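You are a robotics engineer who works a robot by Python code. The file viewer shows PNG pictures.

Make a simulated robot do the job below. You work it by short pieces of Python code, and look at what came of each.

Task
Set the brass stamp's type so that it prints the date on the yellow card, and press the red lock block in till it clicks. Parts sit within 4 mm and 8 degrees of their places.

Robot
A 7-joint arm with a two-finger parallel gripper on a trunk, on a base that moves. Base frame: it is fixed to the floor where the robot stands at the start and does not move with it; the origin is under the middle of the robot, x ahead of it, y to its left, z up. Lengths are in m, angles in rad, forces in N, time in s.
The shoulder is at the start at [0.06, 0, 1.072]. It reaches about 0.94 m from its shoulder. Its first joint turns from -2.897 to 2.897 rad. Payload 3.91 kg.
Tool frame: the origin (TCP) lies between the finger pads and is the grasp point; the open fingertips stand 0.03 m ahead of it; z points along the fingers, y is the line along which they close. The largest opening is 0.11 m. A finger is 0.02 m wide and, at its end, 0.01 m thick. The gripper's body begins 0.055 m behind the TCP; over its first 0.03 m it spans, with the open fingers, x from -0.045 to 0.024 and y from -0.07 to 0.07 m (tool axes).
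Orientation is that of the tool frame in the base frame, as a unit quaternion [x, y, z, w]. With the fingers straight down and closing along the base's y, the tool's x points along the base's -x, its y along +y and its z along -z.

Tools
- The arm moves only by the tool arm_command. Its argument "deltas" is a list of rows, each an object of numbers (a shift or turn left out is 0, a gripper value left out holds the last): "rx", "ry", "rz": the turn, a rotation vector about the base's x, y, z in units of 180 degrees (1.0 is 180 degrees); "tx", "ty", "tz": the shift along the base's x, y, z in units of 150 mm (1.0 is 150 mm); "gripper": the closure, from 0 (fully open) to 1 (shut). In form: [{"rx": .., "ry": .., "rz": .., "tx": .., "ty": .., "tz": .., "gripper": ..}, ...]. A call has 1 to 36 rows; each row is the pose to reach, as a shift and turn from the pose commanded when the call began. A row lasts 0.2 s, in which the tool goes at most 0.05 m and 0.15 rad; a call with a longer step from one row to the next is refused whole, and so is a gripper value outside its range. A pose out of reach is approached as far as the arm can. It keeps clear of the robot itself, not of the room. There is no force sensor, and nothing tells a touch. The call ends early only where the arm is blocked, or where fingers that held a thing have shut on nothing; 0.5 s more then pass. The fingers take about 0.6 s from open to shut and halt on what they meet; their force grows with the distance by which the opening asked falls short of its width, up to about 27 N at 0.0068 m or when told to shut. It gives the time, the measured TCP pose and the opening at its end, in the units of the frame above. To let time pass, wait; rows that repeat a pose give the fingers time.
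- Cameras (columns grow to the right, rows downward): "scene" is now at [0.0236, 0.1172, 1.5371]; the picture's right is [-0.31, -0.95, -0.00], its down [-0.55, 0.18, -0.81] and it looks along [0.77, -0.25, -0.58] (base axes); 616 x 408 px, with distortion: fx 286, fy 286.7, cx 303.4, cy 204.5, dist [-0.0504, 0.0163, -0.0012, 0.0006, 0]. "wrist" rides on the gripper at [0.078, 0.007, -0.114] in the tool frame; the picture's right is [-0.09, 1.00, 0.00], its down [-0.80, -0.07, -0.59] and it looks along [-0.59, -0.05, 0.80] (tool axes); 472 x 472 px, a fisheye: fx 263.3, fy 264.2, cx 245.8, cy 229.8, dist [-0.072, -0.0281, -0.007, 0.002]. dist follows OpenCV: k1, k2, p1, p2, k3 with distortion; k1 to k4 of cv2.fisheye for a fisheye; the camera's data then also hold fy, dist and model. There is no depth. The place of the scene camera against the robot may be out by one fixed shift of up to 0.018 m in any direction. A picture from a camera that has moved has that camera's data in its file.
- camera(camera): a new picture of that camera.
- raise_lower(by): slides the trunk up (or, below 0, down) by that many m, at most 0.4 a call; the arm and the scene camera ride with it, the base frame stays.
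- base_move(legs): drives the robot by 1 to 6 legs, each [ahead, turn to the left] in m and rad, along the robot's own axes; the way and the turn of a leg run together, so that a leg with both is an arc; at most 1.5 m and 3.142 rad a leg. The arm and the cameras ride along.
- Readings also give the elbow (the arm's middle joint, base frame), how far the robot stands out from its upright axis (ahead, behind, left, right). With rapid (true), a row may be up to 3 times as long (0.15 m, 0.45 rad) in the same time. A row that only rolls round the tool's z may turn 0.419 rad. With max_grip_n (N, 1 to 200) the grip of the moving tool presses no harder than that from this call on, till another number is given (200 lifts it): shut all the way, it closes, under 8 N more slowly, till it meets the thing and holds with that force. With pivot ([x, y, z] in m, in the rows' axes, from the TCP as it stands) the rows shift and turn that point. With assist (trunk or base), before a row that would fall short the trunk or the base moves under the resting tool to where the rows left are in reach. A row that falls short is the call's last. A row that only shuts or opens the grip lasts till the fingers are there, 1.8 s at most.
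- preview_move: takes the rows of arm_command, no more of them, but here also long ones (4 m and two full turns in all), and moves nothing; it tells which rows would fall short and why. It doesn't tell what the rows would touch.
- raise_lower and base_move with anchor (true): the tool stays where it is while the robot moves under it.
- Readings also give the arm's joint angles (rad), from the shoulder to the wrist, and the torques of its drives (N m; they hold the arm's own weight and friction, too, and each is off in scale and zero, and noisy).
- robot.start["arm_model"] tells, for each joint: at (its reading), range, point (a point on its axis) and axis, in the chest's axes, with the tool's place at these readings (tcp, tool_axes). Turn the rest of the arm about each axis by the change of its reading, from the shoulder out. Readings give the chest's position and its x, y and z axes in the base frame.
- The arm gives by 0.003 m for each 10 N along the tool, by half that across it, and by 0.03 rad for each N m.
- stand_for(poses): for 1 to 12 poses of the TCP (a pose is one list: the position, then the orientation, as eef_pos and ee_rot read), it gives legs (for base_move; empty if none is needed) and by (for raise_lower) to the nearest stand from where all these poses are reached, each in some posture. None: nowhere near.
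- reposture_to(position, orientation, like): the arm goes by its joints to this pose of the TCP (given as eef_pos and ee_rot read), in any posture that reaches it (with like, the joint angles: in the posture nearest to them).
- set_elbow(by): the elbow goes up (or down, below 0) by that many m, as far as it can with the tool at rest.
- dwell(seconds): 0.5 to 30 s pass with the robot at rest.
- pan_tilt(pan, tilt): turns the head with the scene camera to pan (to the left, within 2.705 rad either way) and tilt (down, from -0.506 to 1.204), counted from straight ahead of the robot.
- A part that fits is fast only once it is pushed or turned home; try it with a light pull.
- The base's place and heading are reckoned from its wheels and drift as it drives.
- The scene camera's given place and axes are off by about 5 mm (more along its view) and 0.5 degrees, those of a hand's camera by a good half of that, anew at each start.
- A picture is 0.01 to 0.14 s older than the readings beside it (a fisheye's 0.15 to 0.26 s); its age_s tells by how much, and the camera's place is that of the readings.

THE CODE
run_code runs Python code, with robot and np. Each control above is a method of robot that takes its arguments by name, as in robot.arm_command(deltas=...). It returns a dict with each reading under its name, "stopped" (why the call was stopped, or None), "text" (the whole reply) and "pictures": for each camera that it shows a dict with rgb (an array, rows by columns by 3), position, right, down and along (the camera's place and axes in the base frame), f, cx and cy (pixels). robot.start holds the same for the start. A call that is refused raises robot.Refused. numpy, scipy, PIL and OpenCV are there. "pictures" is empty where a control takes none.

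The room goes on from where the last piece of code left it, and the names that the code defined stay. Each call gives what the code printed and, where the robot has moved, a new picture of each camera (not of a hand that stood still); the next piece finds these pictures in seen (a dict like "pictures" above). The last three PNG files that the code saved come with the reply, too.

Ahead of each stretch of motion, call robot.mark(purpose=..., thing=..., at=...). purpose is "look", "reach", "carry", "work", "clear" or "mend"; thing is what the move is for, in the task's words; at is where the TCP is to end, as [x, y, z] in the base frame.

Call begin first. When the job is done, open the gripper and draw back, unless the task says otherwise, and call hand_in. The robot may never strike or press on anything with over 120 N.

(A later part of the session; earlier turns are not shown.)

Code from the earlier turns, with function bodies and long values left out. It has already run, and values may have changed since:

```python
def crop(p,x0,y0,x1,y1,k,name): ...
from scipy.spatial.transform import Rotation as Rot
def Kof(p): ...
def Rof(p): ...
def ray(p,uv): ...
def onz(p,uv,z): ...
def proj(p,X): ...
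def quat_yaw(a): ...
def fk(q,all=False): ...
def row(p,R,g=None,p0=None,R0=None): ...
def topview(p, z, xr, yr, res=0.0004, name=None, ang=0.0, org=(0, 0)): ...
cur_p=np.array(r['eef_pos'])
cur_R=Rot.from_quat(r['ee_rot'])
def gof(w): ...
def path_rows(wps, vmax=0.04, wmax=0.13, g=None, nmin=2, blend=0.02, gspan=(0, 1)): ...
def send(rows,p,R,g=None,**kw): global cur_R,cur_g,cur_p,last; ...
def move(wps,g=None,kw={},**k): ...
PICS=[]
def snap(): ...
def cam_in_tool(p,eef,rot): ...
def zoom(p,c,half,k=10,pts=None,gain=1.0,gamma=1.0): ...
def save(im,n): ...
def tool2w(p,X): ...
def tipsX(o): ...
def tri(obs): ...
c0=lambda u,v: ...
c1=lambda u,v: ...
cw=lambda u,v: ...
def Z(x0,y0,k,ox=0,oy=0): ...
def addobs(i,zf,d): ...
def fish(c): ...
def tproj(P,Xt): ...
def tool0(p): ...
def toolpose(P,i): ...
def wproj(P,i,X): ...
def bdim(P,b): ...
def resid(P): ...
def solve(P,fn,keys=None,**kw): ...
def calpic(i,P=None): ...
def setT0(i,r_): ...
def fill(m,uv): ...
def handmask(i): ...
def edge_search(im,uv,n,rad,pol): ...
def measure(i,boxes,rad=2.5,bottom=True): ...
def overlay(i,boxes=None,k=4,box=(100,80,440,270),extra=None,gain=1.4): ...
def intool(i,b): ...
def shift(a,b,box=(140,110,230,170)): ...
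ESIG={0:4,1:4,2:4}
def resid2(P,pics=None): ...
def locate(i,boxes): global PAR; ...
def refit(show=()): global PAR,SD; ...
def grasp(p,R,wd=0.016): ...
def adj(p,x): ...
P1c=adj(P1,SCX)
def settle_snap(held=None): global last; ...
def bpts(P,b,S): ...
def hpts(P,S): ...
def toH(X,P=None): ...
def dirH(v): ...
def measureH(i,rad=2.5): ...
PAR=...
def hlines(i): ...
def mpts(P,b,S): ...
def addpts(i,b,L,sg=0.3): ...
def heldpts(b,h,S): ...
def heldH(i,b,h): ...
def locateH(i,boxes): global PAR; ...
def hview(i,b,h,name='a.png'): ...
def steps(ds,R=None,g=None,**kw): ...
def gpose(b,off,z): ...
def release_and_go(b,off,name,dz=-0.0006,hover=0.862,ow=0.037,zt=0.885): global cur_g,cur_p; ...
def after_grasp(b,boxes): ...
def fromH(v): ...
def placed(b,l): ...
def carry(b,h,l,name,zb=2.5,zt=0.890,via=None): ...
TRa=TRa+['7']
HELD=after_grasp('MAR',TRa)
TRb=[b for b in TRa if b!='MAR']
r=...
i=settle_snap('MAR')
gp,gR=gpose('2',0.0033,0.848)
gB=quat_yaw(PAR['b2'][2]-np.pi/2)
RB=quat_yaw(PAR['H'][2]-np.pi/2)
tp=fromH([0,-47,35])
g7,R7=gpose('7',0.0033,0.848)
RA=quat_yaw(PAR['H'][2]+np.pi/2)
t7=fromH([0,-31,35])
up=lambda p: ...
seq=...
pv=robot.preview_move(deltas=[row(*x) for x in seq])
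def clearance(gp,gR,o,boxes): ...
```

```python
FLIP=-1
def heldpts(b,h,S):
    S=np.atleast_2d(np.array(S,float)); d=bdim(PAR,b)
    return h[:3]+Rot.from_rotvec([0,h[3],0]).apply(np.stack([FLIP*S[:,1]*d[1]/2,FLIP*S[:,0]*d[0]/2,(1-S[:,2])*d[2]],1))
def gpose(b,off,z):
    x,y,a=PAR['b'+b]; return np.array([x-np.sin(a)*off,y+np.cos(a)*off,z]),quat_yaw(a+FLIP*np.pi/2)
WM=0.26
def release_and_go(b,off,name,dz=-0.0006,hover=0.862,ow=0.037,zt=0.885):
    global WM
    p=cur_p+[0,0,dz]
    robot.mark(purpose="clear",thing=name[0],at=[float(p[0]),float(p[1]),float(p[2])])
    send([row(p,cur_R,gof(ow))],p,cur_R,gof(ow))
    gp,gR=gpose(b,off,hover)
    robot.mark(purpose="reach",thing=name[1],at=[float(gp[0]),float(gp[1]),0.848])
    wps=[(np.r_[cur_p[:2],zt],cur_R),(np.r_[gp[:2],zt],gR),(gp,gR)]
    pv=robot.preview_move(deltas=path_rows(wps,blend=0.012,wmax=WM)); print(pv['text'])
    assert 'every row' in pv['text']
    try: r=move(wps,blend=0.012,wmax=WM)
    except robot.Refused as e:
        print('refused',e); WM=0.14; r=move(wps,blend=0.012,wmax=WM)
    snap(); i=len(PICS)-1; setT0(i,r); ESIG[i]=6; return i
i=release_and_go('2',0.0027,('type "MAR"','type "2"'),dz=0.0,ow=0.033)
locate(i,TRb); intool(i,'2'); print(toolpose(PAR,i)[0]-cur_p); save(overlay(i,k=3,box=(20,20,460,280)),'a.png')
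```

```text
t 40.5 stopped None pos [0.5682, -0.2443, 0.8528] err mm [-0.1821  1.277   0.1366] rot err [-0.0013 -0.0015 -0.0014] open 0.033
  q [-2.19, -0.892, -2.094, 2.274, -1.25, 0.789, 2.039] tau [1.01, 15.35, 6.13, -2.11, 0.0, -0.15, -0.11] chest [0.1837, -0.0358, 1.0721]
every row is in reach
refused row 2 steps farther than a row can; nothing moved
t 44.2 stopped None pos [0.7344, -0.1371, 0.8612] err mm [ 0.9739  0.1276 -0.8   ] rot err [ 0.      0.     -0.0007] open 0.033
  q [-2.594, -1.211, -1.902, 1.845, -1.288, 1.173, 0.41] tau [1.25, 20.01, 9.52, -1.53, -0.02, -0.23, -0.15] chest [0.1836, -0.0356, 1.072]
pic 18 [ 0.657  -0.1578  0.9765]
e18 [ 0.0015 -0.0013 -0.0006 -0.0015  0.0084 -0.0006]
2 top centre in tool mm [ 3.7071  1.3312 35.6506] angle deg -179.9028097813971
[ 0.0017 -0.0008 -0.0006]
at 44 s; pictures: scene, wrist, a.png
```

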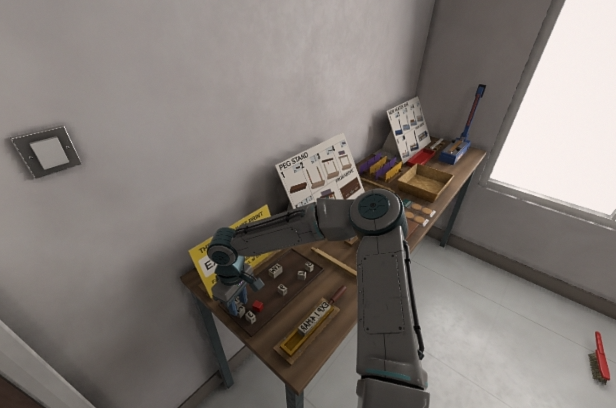

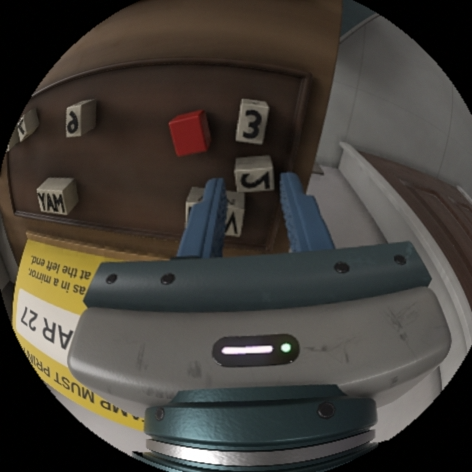

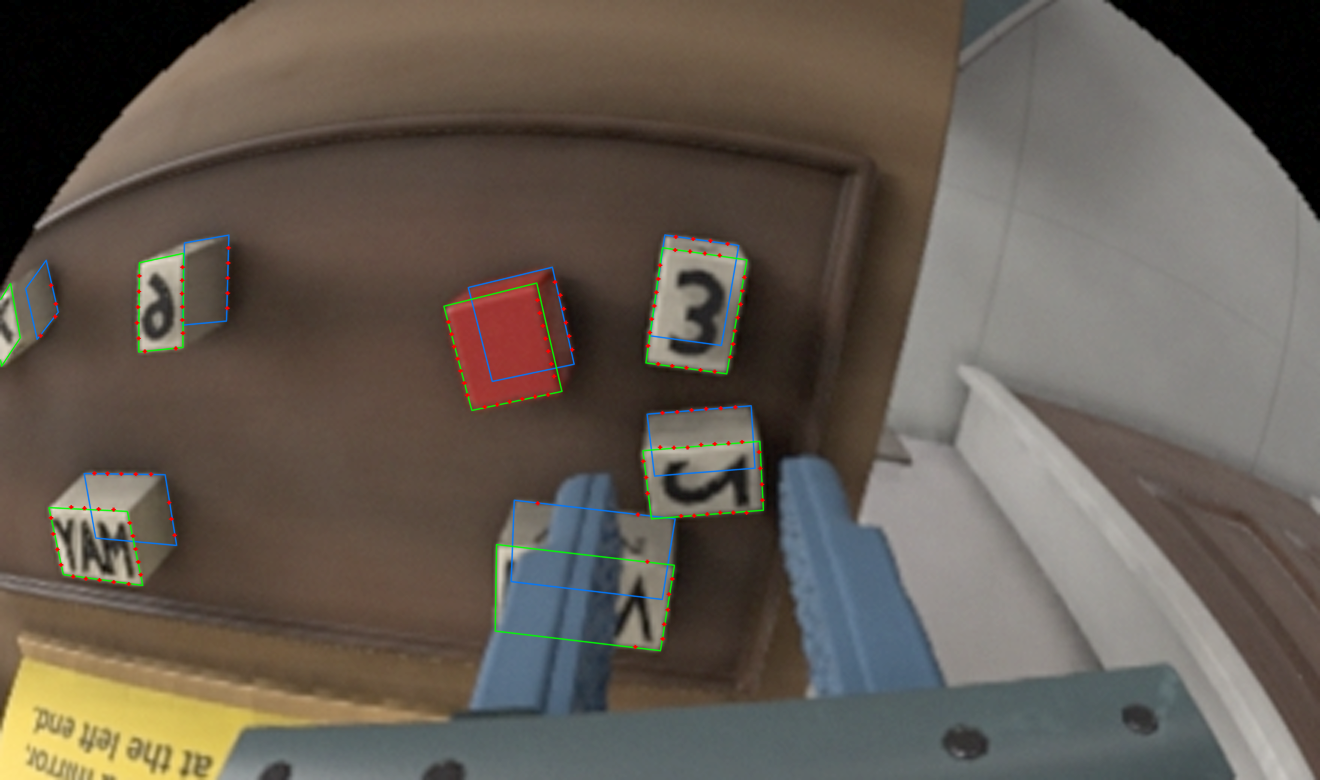

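```python
refit(['ct','cr','b2','H','Hd','zf']); intool(18,'2'); t,R=toolpose(PAR,18)
c=R.inv().apply(bpts(PAR,'2',(0,0,1))[0]-t); d=R.apply([c[0]-0.0028,c[1]*0.8,0])
clearance(t+d,R,0.033,['NOV','3','red','2'])
r=grasp(np.r_[cur_p[:2]+d[:2],0.8478],cur_R); HELD=after_grasp('2',TRb)
```

```text
rms 0.571 2926
ct [-0.0025 -0.0038  0.0004] [0.0004 0.0003 0.0009]
cr [ 0.0035 -0.0012  0.0052] [0.0012 0.0011 0.002 ]
b2 [ 0.7309 -0.138  -1.2154] [0.0004 0.0005 0.0064]
H [ 0.5583 -0.1628  0.1225  0.8181] [0.0004 0.0005 0.0021 0.001 ]
Hd [0.0189 0.0123 0.1812] [0.0001 0.0001 0.0008]
zf [0.8075] [0.0012]
2 top centre in tool mm [ 3.6302  1.2759 35.8473] angle deg -179.88818858608545
NOV 2.8; 3 19.0; red 15.1; 2 4.2; 
t 45.8 stopped None pos [0.7331, -0.1369, 0.848] err mm [ 0.806  -0.3428  0.2   ] rot err [-0.0023  0.0016 -0.0007] open 0.0233
  q [-2.602, -1.229, -1.925, 1.848, -1.311, 1.154, 0.424] tau [0.94, 19.63, 9.11, -1.95, -0.02, -0.18, -0.2] chest [0.1838, -0.0358, 1.0719]
pic 19 [ 0.6563 -0.1564  0.9623]
e19 [ 0.0007 -0.0002 -0.0004  0.0005  0.0011 -0.0003]
2 top centre in tool mm [ 2.744  -1.0408 21.8455] angle deg -179.82198969236345
at 46 s; pictures: scene, wrist, a.png
```

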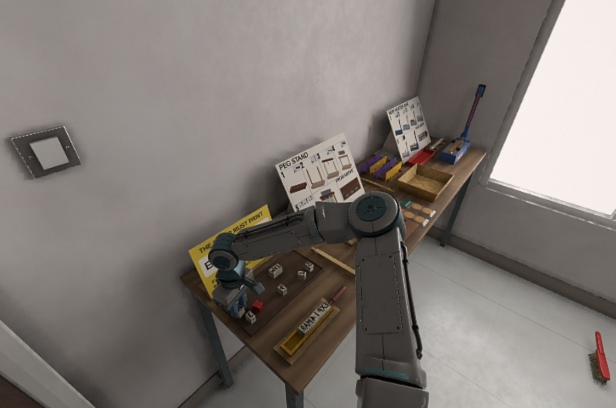

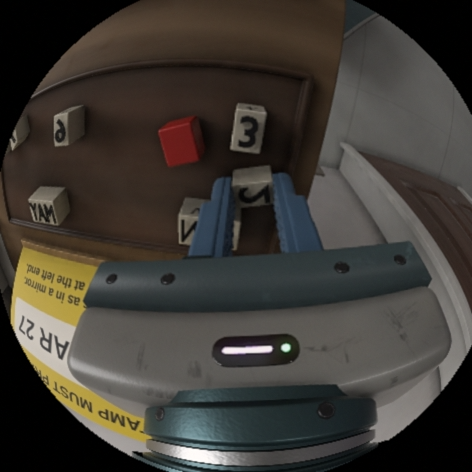

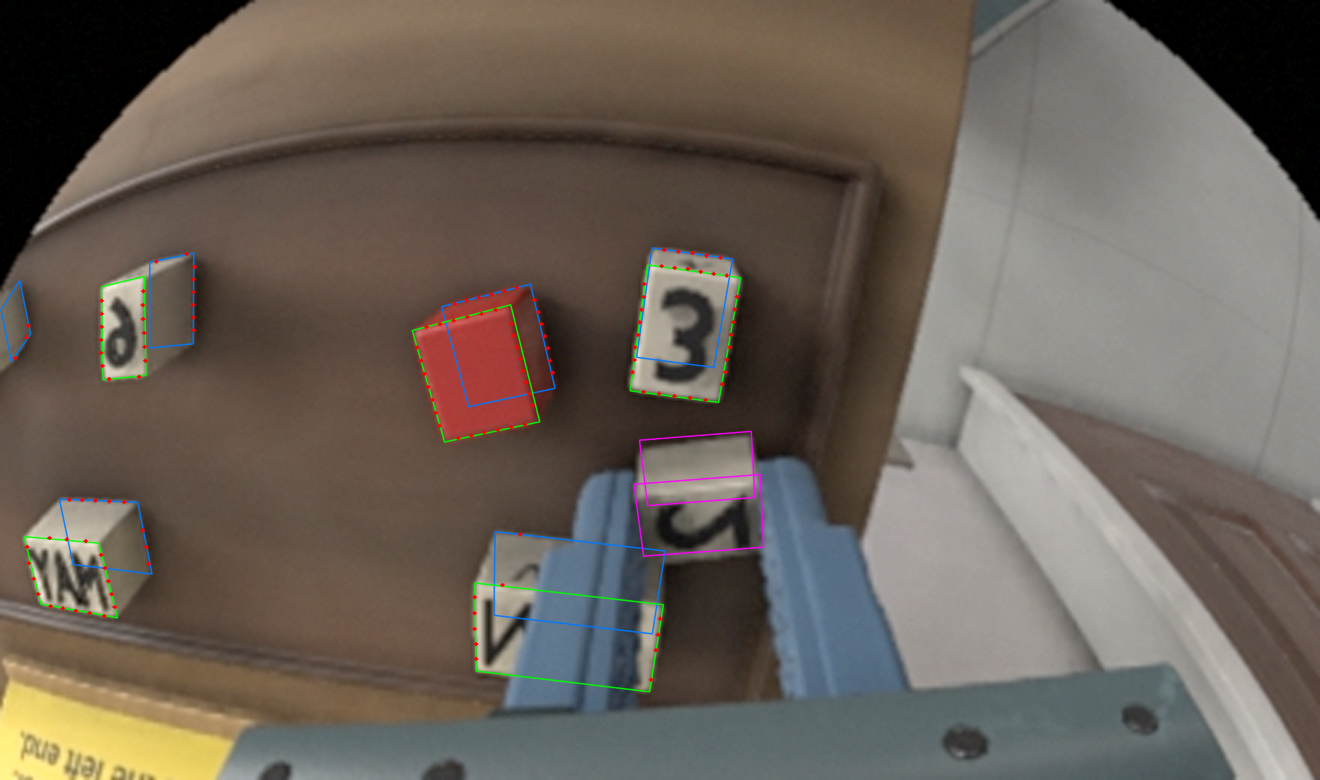

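```python
hview(19,'2',HELD)
save(zoom(PICS[19],(253,187),32,15,gain=1.4,gamma=.8),'b.png')
```

```text
at 46 s; pictures: a.png, b.png
```

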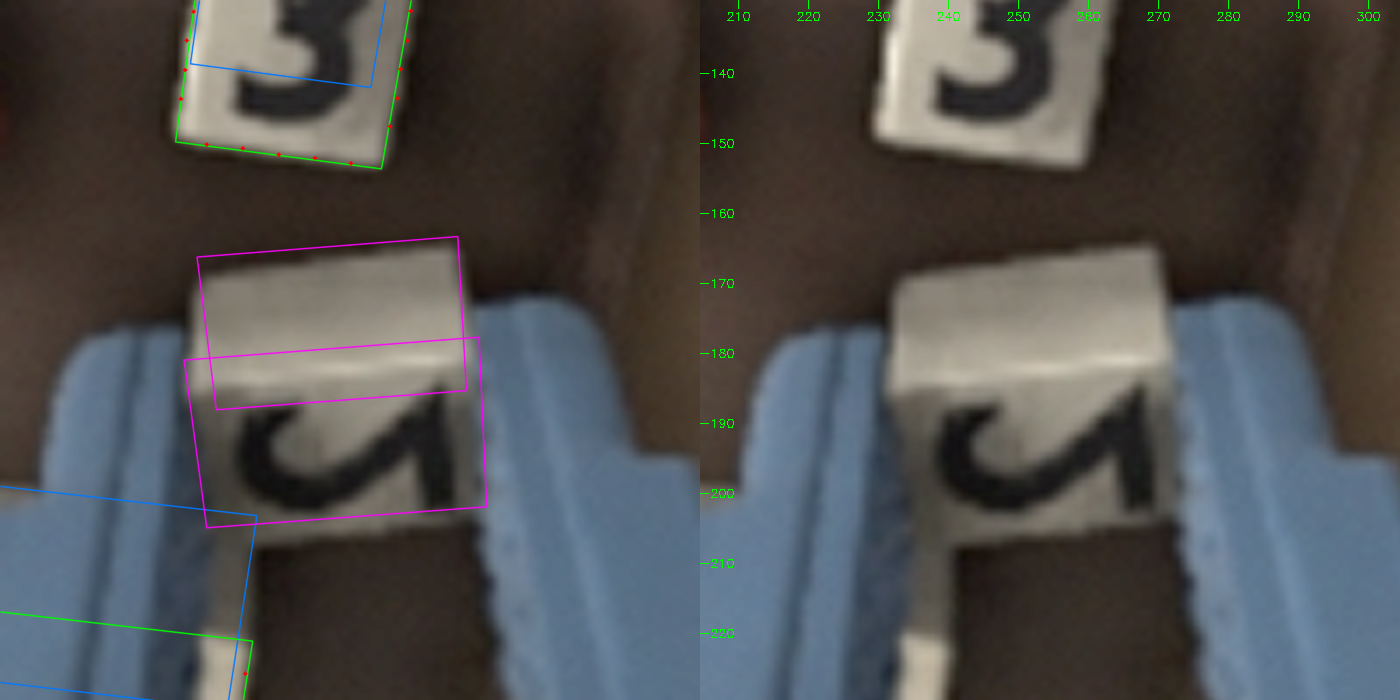

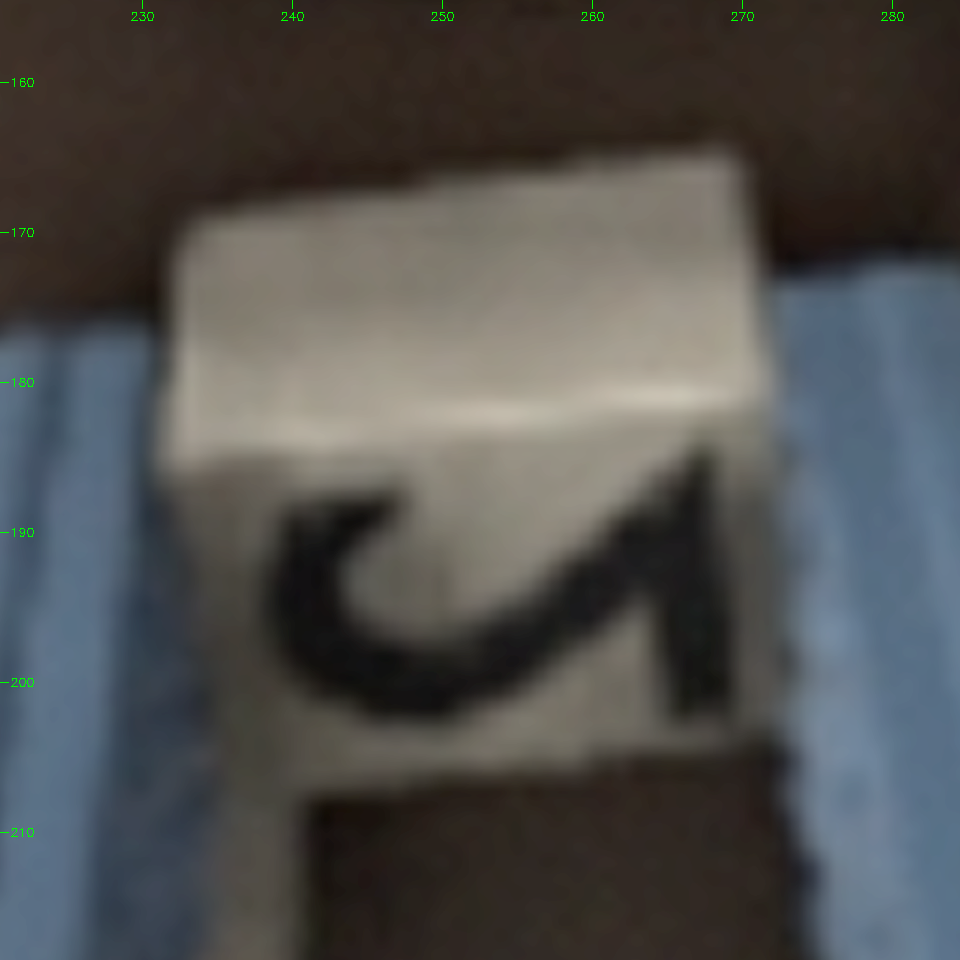

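```python
HELD=np.array([0.0011,0.0001,0.0218,0.015])
def carry(b,h,l,name,zb=2.5,zt=0.890,via=None,bias=(0,0.0007,-0.0004),lead=0.003):
    R=quat_yaw(FLIP*np.pi/2+PAR['H'][2]+0.001)
    tp=fromH([0,l,zb])-R.apply(heldpts(b,h,(0,0,0))[0])-np.array(bias)
    robot.mark(purpose="carry",thing=name,at=[float(tp[0]),float(tp[1]),float(tp[2]-0.013)])
    wps=[(np.r_[cur_p[:2],zt],cur_R)]+(via or [])+[(np.r_[tp[:2]+dirH([0,lead,0])[:2],zt],R),(tp+[0,0,0.012],R)]
    rows=unwrap(path_rows(wps,blend=0.012,wmax=0.14)+[row(tp+[0,0,0.004],R),row(tp,R)])
    pv=robot.preview_move(deltas=rows); assert 'every row' in pv['text'],pv['text']
    send(rows,tp,R); return settle_snap(b)
def unwrap(rows):
    z=np.unwrap([0]+[r_['rz']*np.pi for r_ in rows])[1:]/np.pi
    for r_,v in zip(rows,z): r_['rz']=float(v)
    return rows
TRc=[b for b in TRb if b!='2']; SET=['EXP*','1*','4*','MAR*']
i=carry('2',HELD,-49.0,'type "2"',zb=3)
locateH(i,TRc+SET); refit(['H','zf','ct','cr']+['b'+b for b in SET]); heldH(i,'2',HELD); hview(i,'2',HELD)
for b in SET: print(b,toH(bpts(PAR,b,[(0,1,1),(0,-1,1)])).ravel()*1000)
save(overlay(i,k=3,box=(20,0,460,280),extra=hlines(i)),'b.png')
```

```text
t 49.1 stopped None pos [0.5636, -0.2096, 0.865] err mm [-0.5624  1.0786 -0.2789] rot err [-0.0043  0.0012 -0.0003] open 0.0232
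  q [-2.087, -1.175, -1.798, 2.335, -1.424, 1.143, -0.904] tau [0.94, 15.6, 8.58, -0.7, -0.13, -0.2, -0.12] chest [0.1831, -0.0368, 1.0722]
pic 20 [ 0.5651 -0.2877  0.9793]
T0 [ 0.5634 -0.2093  0.8651] rot err [-0.0031 -0.0003 -0.0004] tau [1.39, 15.95, 8.55, -0.96, -0.09, -0.2, -0.13]
e20 [ 0.0004 -0.0002 -0.0004 -0.0015  0.0018 -0.0022] seen-cmd mm [-0.4034  1.1303 -0.6216] [-0.0046  0.0016 -0.0026]
rms 0.574 3242
H [ 0.5582 -0.1627  0.1228  0.818 ] [0.0003 0.0003 0.0019 0.0008]
zf [0.8076] [0.0009]
ct [-0.0026 -0.004   0.0003] [0.0003 0.0002 0.0007]
cr [ 0.0029 -0.0005  0.005 ] [0.0009 0.001  0.0018]
bEXP* [ 0.5768 -0.3154  0.1196] [0.0003 0.0005 0.0043]
b1* [ 0.5732 -0.2869  0.1206] [0.0004 0.002  0.0155]
b4* [ 0.5711 -0.2711  0.1263] [0.0004 0.002  0.0162]
bMAR* [ 0.5682 -0.2432  0.1132] [0.0004 0.002  0.0061]
bottom centre [ -0.5508 -48.7892   2.9719] top centre [ -0.5317 -48.3673  24.9653] yaw deg -0.068671188788157 right bottom edge l -56.87009191987776
EXP* [  -0.1544 -133.7522   11.5557   -0.2832 -173.932    11.5557]
1* [  -0.2979 -117.0093   11.5557   -0.333  -133.174    11.5557]
4* [  -0.4745 -101.0636   11.5557   -0.4183 -117.2282   11.5557]
MAR* [   0.2707  -61.0878   11.5557   -0.1162 -101.2658   11.5557]
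at 50 s; pictures: scene, wrist, a.png, b.png
```

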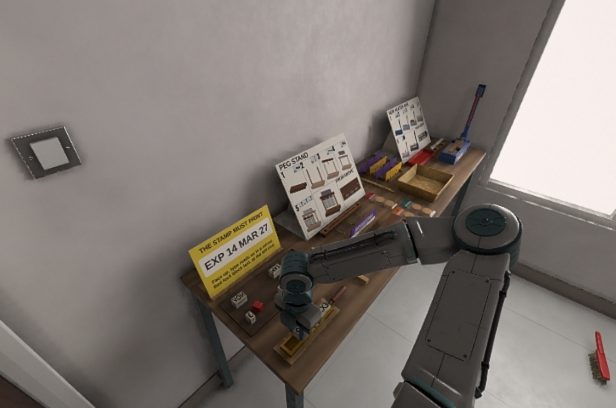

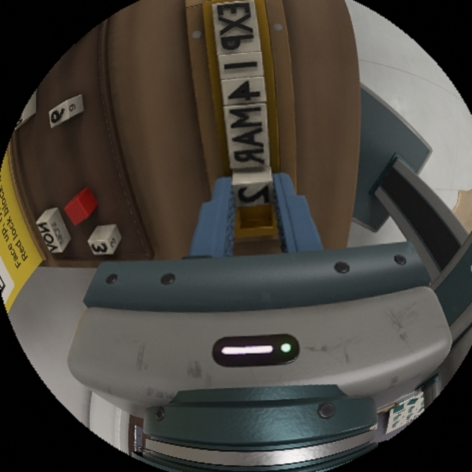

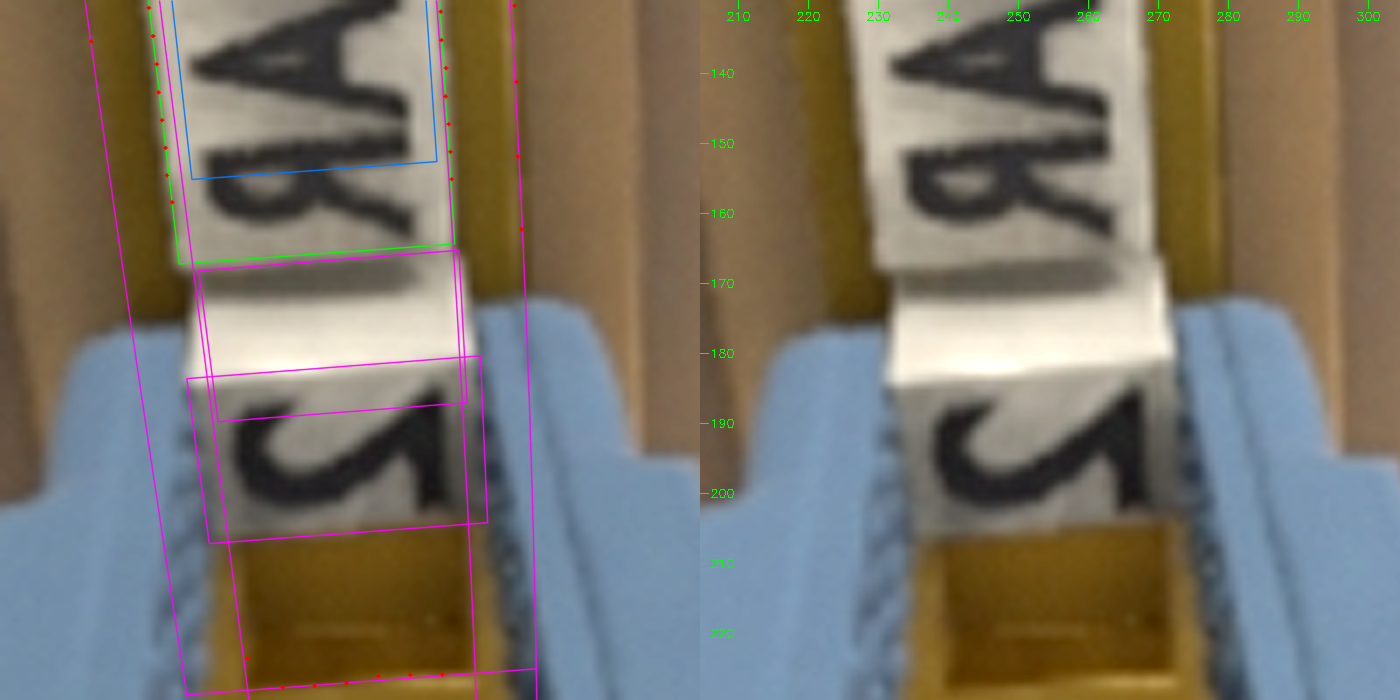

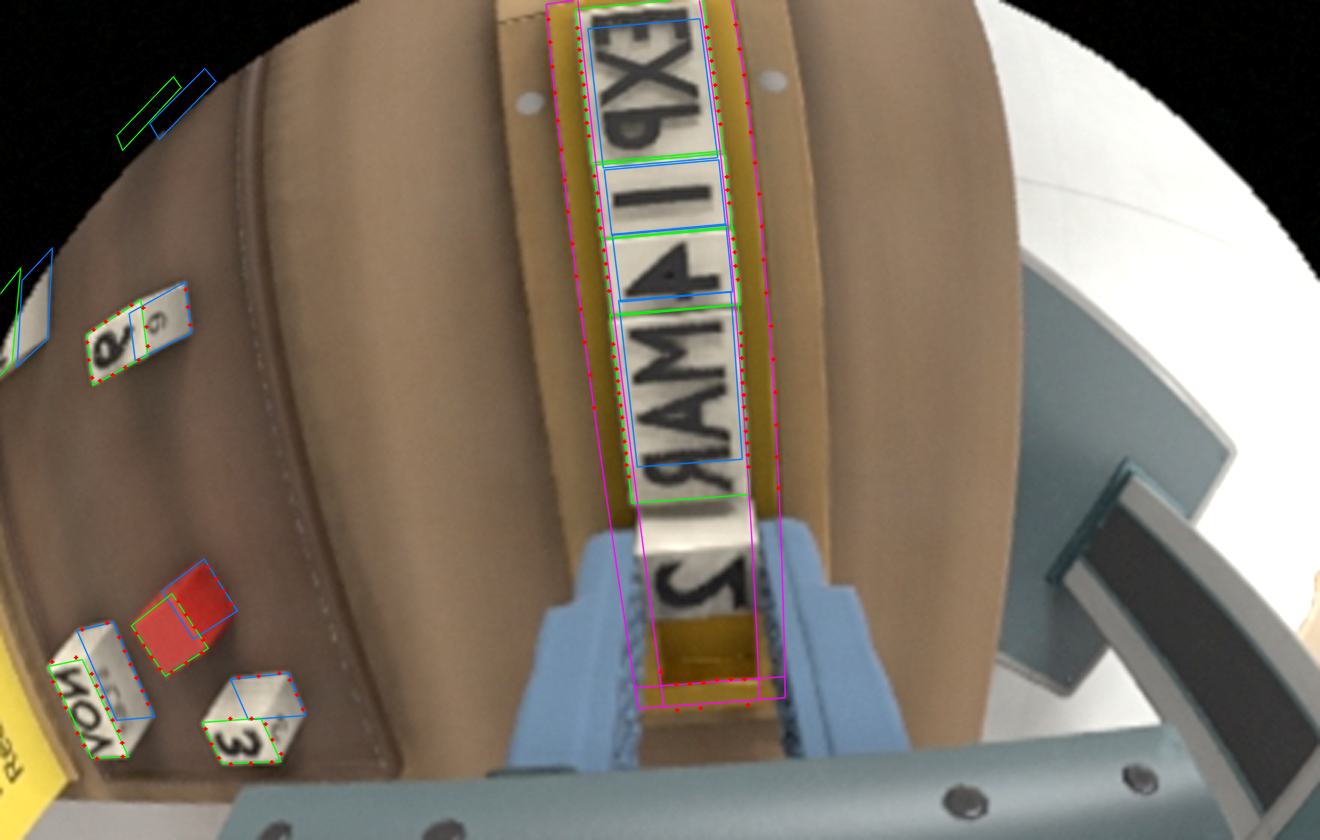

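```python
HELD[0]=0.0014
r=steps([(0.5,0,-1.5),(0.5,0,-4.5),(0.5,0,-9),(0.5,-0.5,-12.8)])
if r['eef_pos'][2]-cur_p[2]<0.0025:
    r=steps([(0,-2.5,-0.2),(0,-4.3,-0.3)])
i=settle_snap('2'); ESIG[i]=2; locateH(i,TRc+SET); heldH(i,'2',HELD); hview(i,'2',HELD)
```

```text
t 50.8 stopped None pos [0.5651, -0.2092, 0.8527] err mm [0.3802 1.9135 0.2211] rot err [-0.0043  0.0012 -0.0003] open 0.0232
  q [-2.101, -1.192, -1.831, 2.33, -1.457, 1.133, -0.892] tau [0.85, 15.23, 8.21, -0.88, -0.38, -0.49, -0.12] chest [0.1829, -0.0368, 1.0722]
t 51.5 stopped None pos [0.5651, -0.2137, 0.8518] err mm [-0.1465  1.6812 -0.3789] rot err [-0.0002  0.0028 -0.0003] open 0.0232
  q [-2.094, -1.194, -1.831, 2.325, -1.454, 1.131, -0.908] tau [2.24, 16.07, 7.99, -1.41, -0.63, 0.13, -0.18] chest [0.183, -0.0366, 1.0722]
pic 21 [ 0.5675 -0.2922  0.9663]
T0 [ 0.5649 -0.2137  0.8521] rot err [0.0046 0.0013 0.0004] tau [1.8, 16.36, 8.01, -1.87, -0.55, 0.19, -0.23]
e21 [-0.0002 -0.0006  0.0009 -0.0021  0.0013  0.0021] seen-cmd mm [-0.5931  1.0124  0.7609] [0.0025 0.0026 0.0024]
bottom centre [ -0.0802 -53.6994  -8.8593] top centre [ -0.0302 -53.4304  13.1365] yaw deg 0.18103883904334403 right bottom edge l -61.78116944014514
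at 52 s; pictures: scene, wrist, a.png
```

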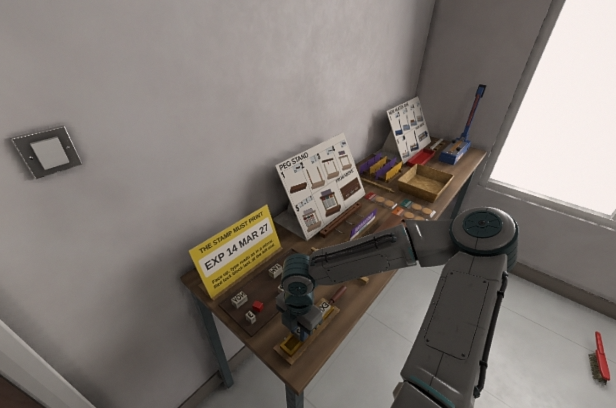

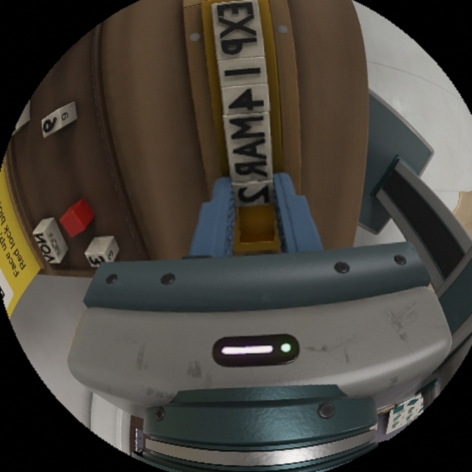

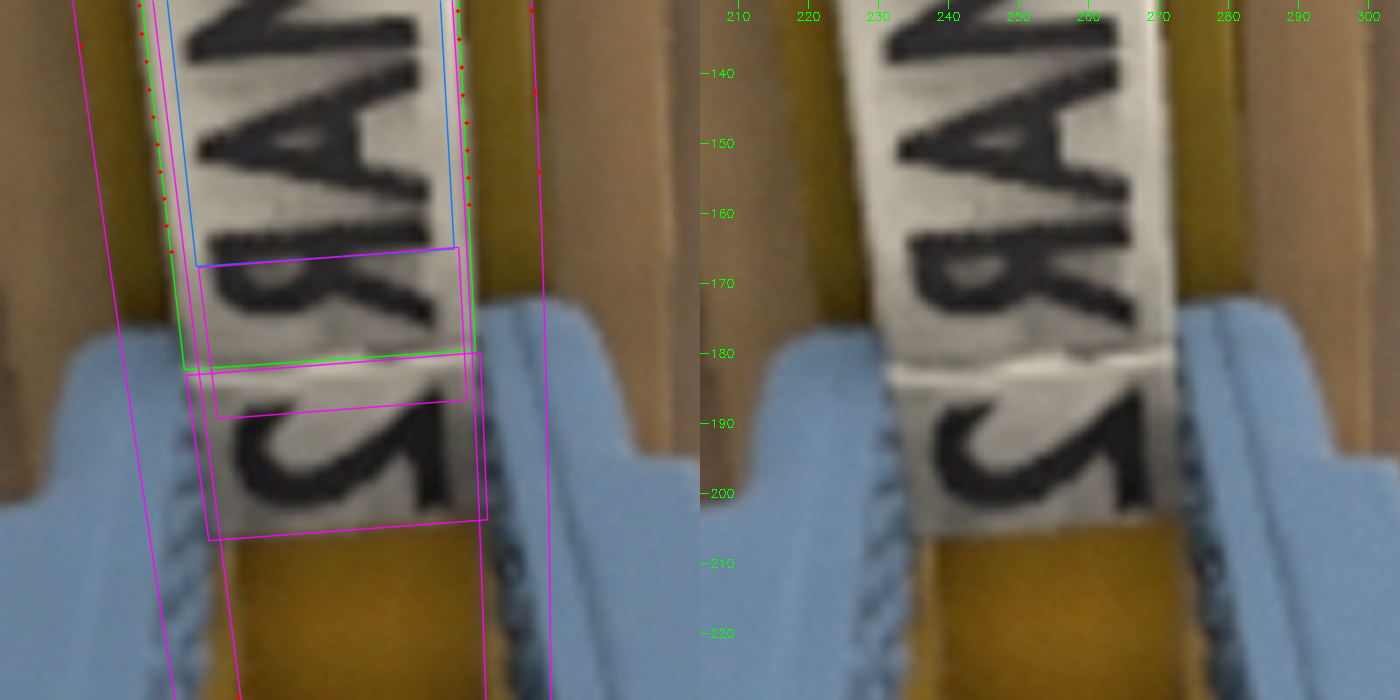

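```python
placed('2',-53.2); print(onz(P1c,[c1(760,243),(274,165)],0.80),onz(P1c,[(274,165)],1.03))
FLIP=1
i=release_and_go('7',0.0035,('type "2"','type "7"'),dz=-0.0003,ow=0.035)
locate(i,TRc); intool(i,'7'); print(toolpose(PAR,i)[0]-cur_p); save(overlay(i,k=3,box=(20,20,460,280)),'a.png')
```

```text
[[ 0.8352 -0.4908  0.8   ]
 [ 1.3925 -0.7606  0.8   ]] [[ 1.035  -0.5069  1.03  ]]
t 52.6 stopped None pos [0.565, -0.215, 0.8514] err mm [-0.2465  0.3812 -0.4789] rot err [ 0.0056  0.0003 -0.0003] open 0.0349
  q [-2.089, -1.197, -1.833, 2.321, -1.454, 1.129, -0.916] tau [0.77, 16.85, 7.82, -0.23, -0.05, -0.05, -0.11] chest [0.1832, -0.0367, 1.0722]
every row is in reach
t 54.9 stopped None pos [0.7162, -0.3584, 0.8609] err mm [ 1.2155  1.4294 -1.1   ] rot err [ 0.0008 -0.0027 -0.0062] open 0.0349
  q [-2.304, -1.227, -1.963, 1.607, -1.215, 1.187, -1.95] tau [1.43, 22.11, 9.37, -2.04, -0.13, -0.32, -0.15] chest [0.1837, -0.0371, 1.0698]
pic 22 [ 0.7518 -0.4269  0.9758]
e22 [-0.0005 -0.0003  0.0015 -0.0027 -0.004   0.0002]
7 top centre in tool mm [-2.6442  0.5778 37.4552] angle deg 0.2625579820430514
[-0.0003  0.0011  0.0014]
at 55 s; pictures: scene, wrist, a.png
```

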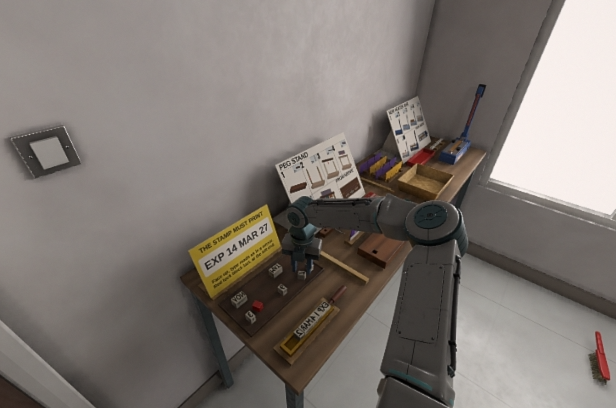

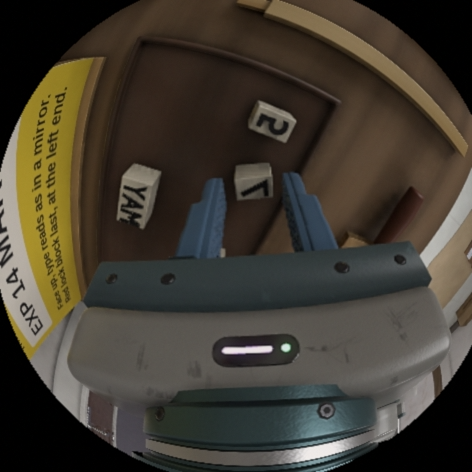

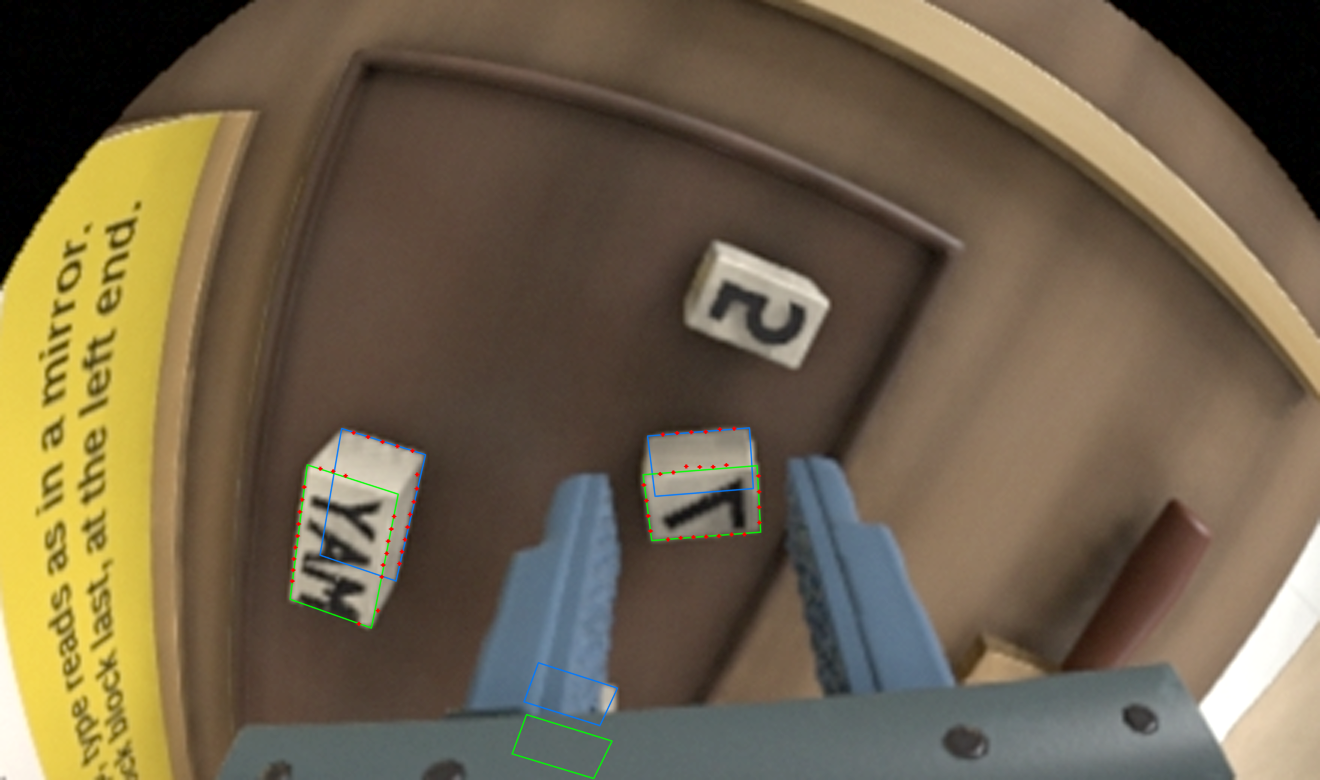

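```python
d=cur_R.apply([0.0009,0.0003,0])
r=grasp(np.r_[cur_p[:2]+d[:2],0.8478],cur_R); HELD=after_grasp('7',TRc); hview(len(PICS)-1,'7',HELD,'b.png')
```

```text
t 56.5 stopped None pos [0.715, -0.3598, 0.8492] err mm [-0.2456  0.9415  1.4   ] rot err [ 0.      0.     -0.0062] open 0.0229
  q [-2.309, -1.248, -1.979, 1.604, -1.234, 1.171, -1.946] tau [0.88, 20.88, 8.79, -2.39, 0.0, -0.15, -0.16] chest [0.1837, -0.0372, 1.0698]
pic 23 [ 0.7526 -0.4288  0.9616]
e23 [ 0.0001  0.0001  0.0001 -0.0003  0.0002  0.0001]
7 top centre in tool mm [-3.4087  0.3223 22.5317] angle deg 0.2658710547598245
at 57 s; pictures: scene, wrist, a.png, b.png
```

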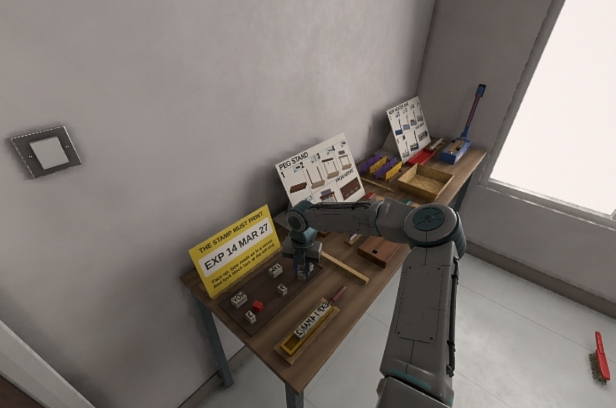

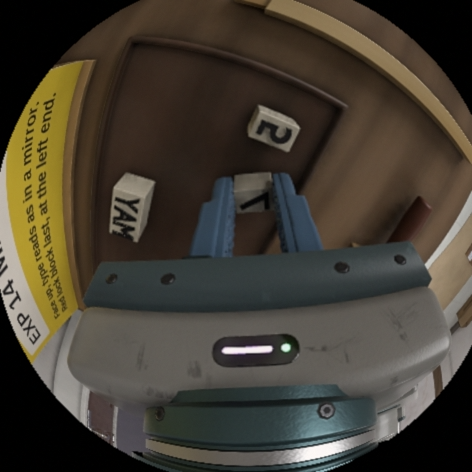

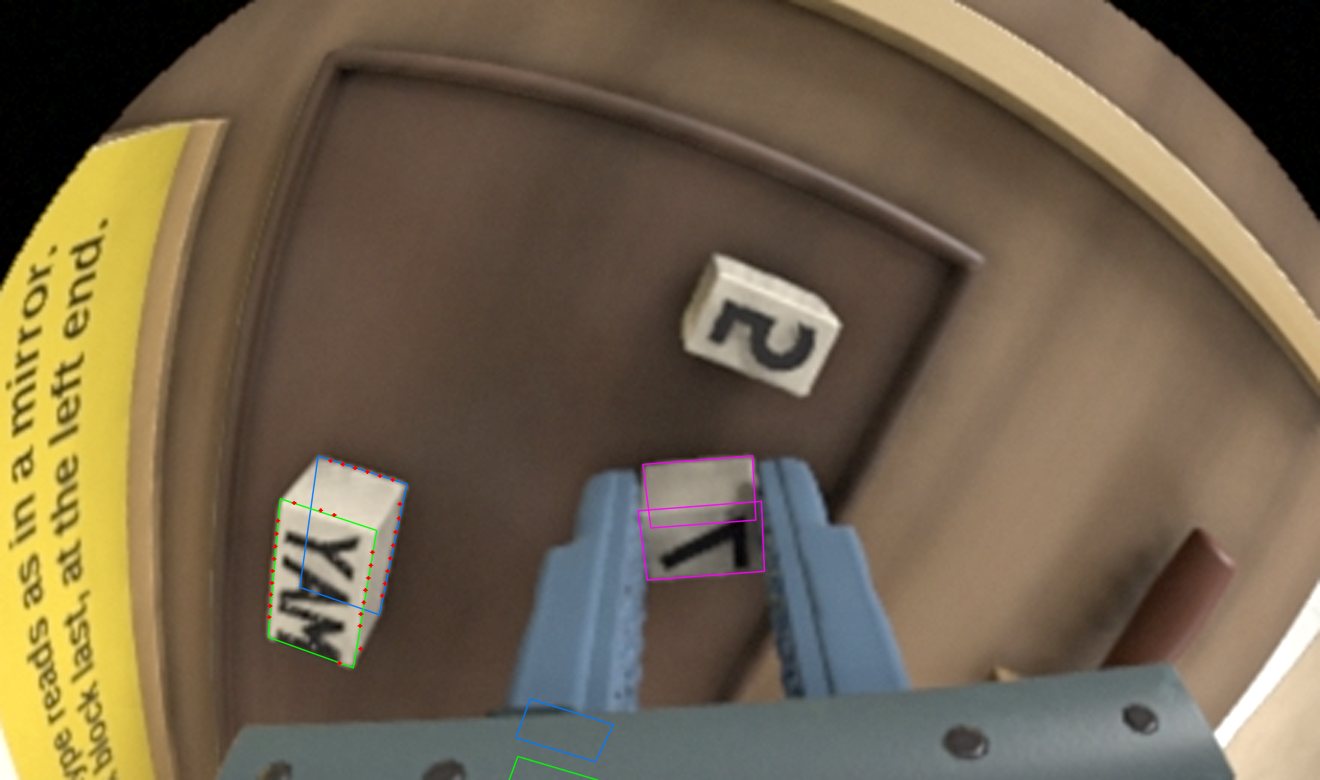

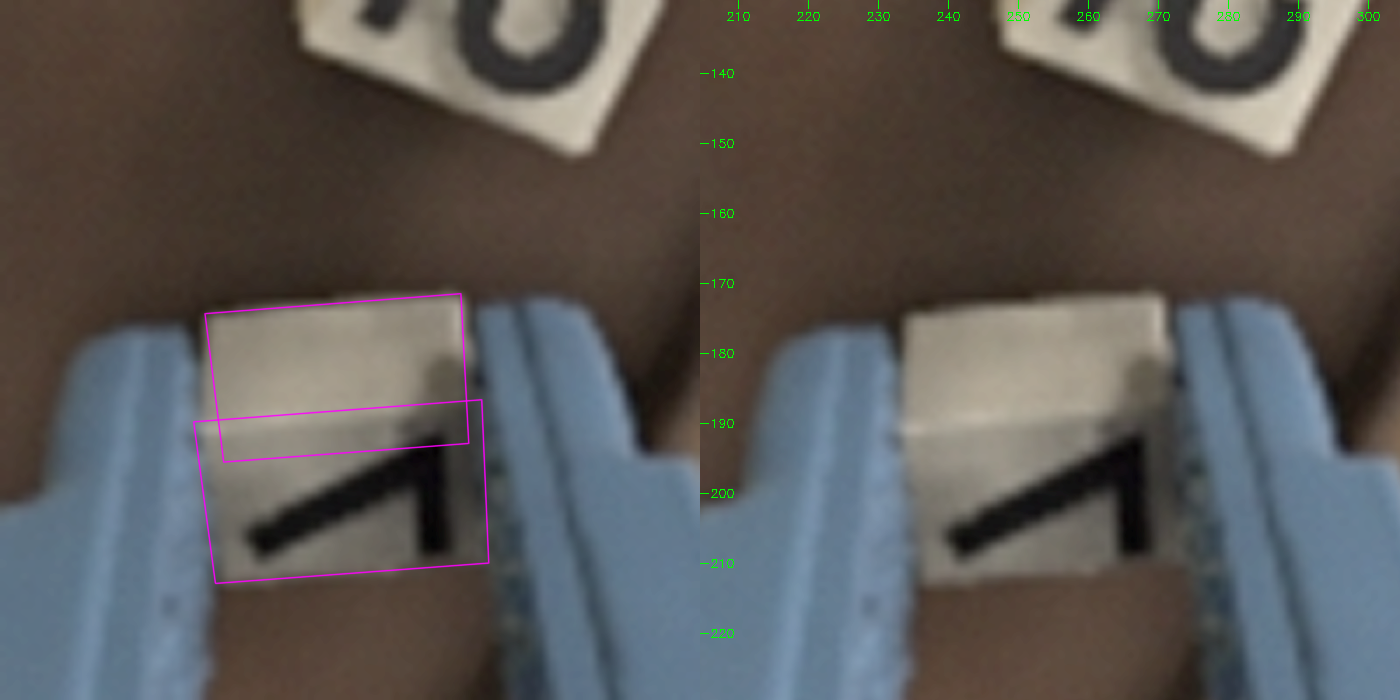

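```python
TRd=[b for b in TRc if b!='7']; SET=SET+['2*']
mid=(cur_p+fromH([0,-28,0]))/2
i=carry('7',HELD,-34.0,'type "7"',via=[(np.r_[mid[:2],0.892],quat_yaw(3.5))],bias=(-0.0002,0.001,-0.0006))
locateH(i,TRd+SET); heldH(i,'7',HELD); hview(i,'7',HELD)
```

```text
t 63.1 stopped None pos [0.5622, -0.1946, 0.8654] err mm [ 0.1976 -0.5417 -0.229 ] rot err [-0.0015  0.0013  0.0022] open 0.0228
  q [-2.353, -0.731, -2.187, 2.358, -1.136, 0.646, 2.098] tau [0.53, 13.65, 4.38, -2.46, -0.09, -0.34, -0.16] chest [0.183, -0.0368, 1.0716]
pic 24 [ 0.5589 -0.1156  0.9799]
T0 [ 0.5619 -0.194   0.8653] rot err [-0.0014  0.0012  0.0024] tau [1.19, 14.9, 4.86, -2.59, -0.01, -0.23, -0.19]
e24 [-0.0003 -0.0003  0.0002  0.0003  0.0003  0.0003] seen-cmd mm [-0.4026 -0.209  -0.0934] [-0.0011  0.0015  0.0027]
bottom centre [ -0.4136 -35.2151   3.0096] top centre [ -0.3772 -35.1952  25.007 ] yaw deg 0.2121067431866804 right bottom edge l -43.297440512778955
at 64 s; pictures: scene, wrist, a.png
```

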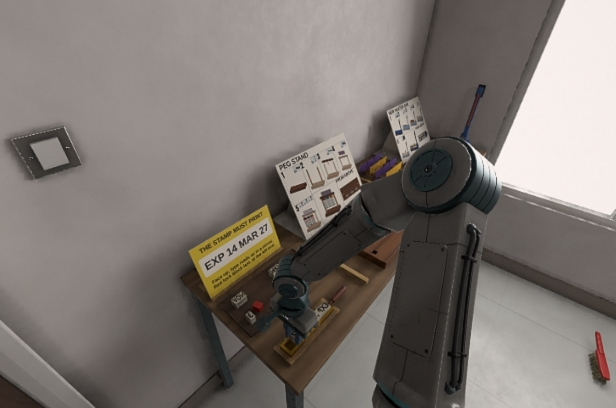

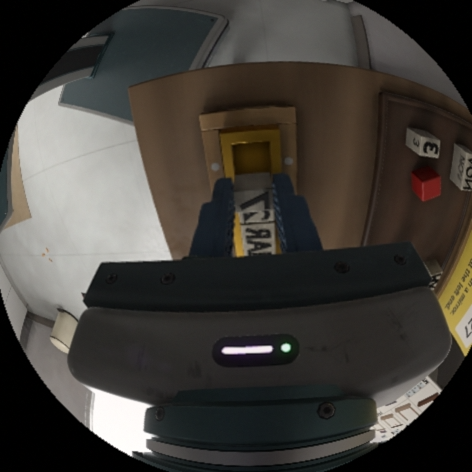

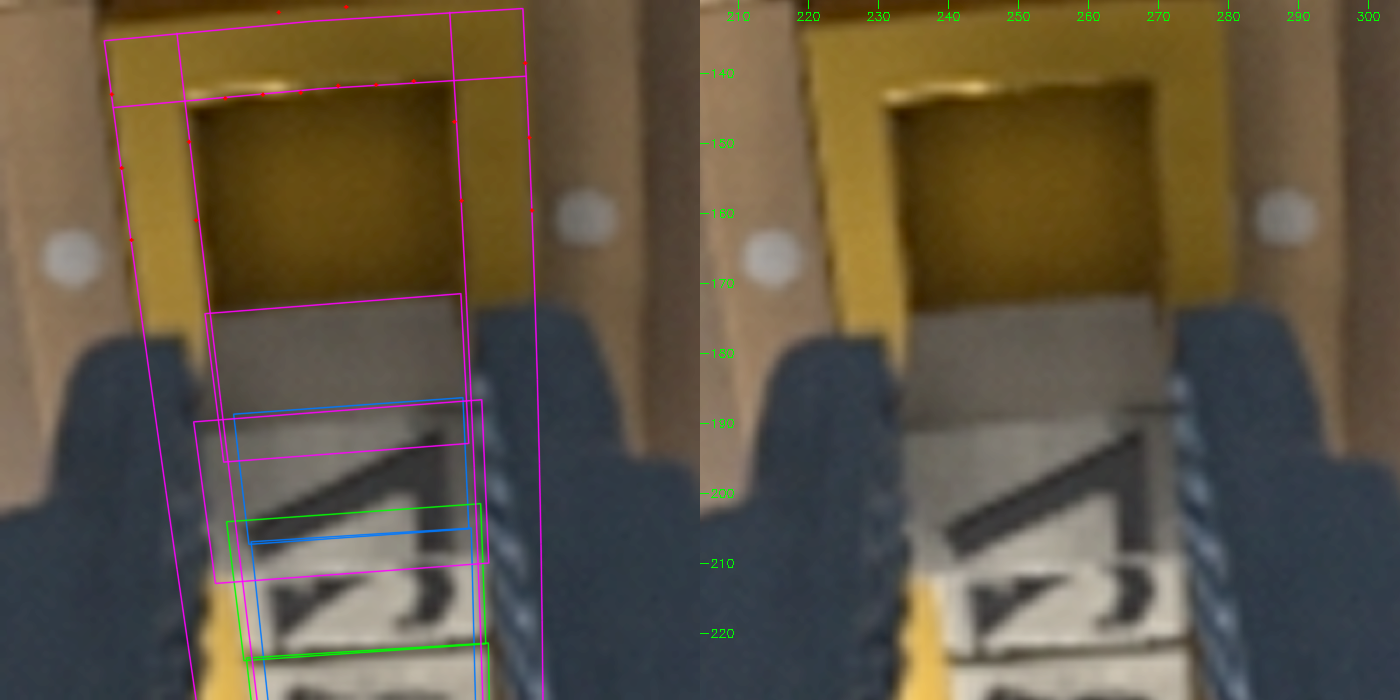

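```python
r=steps([(0.4,0.3,-1.5),(0.4,0.3,-4.5),(0.4,0.3,-9),(0.4,0,-13.0)])
if r['eef_pos'][2]-cur_p[2]<0.0025:
    r=steps([(0,-2.2,-0.1),(0,-3.8,-0.2)])
i=settle_snap('7'); ESIG[i]=2; locateH(i,TRd+SET); heldH(i,'7',HELD); hview(i,'7',HELD)
```

```text
t 64.8 stopped None pos [0.563, -0.1944, 0.8522] err mm [ 0.6007 -0.3906 -0.429 ] rot err [-0.0015  0.0013  0.0022] open 0.0228
  q [-2.346, -0.791, -2.176, 2.358, -1.227, 0.672, 2.169] tau [1.27, 14.94, 5.44, -1.8, 0.08, -0.22, -0.25] chest [0.1831, -0.0368, 1.0712]
t 65.4 stopped None pos [0.5619, -0.1968, 0.8515] err mm [-0.9648  0.9807 -0.929 ] rot err [-0.0015  0.0013  0.0035] open 0.0228
  q [-2.34, -0.792, -2.176, 2.353, -1.222, 0.672, 2.157] tau [1.4, 14.31, 4.84, -1.99, 0.03, 0.05, -0.18] chest [0.183, -0.0368, 1.0711]
pic 25 [ 0.5591 -0.1186  0.9659]
T0 [ 0.5623 -0.1966  0.852 ] rot err [-0.0006  0.0004  0.002 ] tau [1.34, 14.73, 4.99, -1.89, -0.14, 0.06, -0.21]
e25 [-0.0004  0.0004  0.0005  0.0021  0.0001  0.0015] seen-cmd mm [-0.9176  1.5544  0.0545] [0.0014 0.0005 0.0035]
bottom centre [ -0.2452 -37.0951 -10.0506] top centre [ -0.2389 -37.1279  11.9469] yaw deg 0.2564475563941512 right bottom edge l -45.177402523260646
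at 66 s; pictures: scene, wrist, a.png
```

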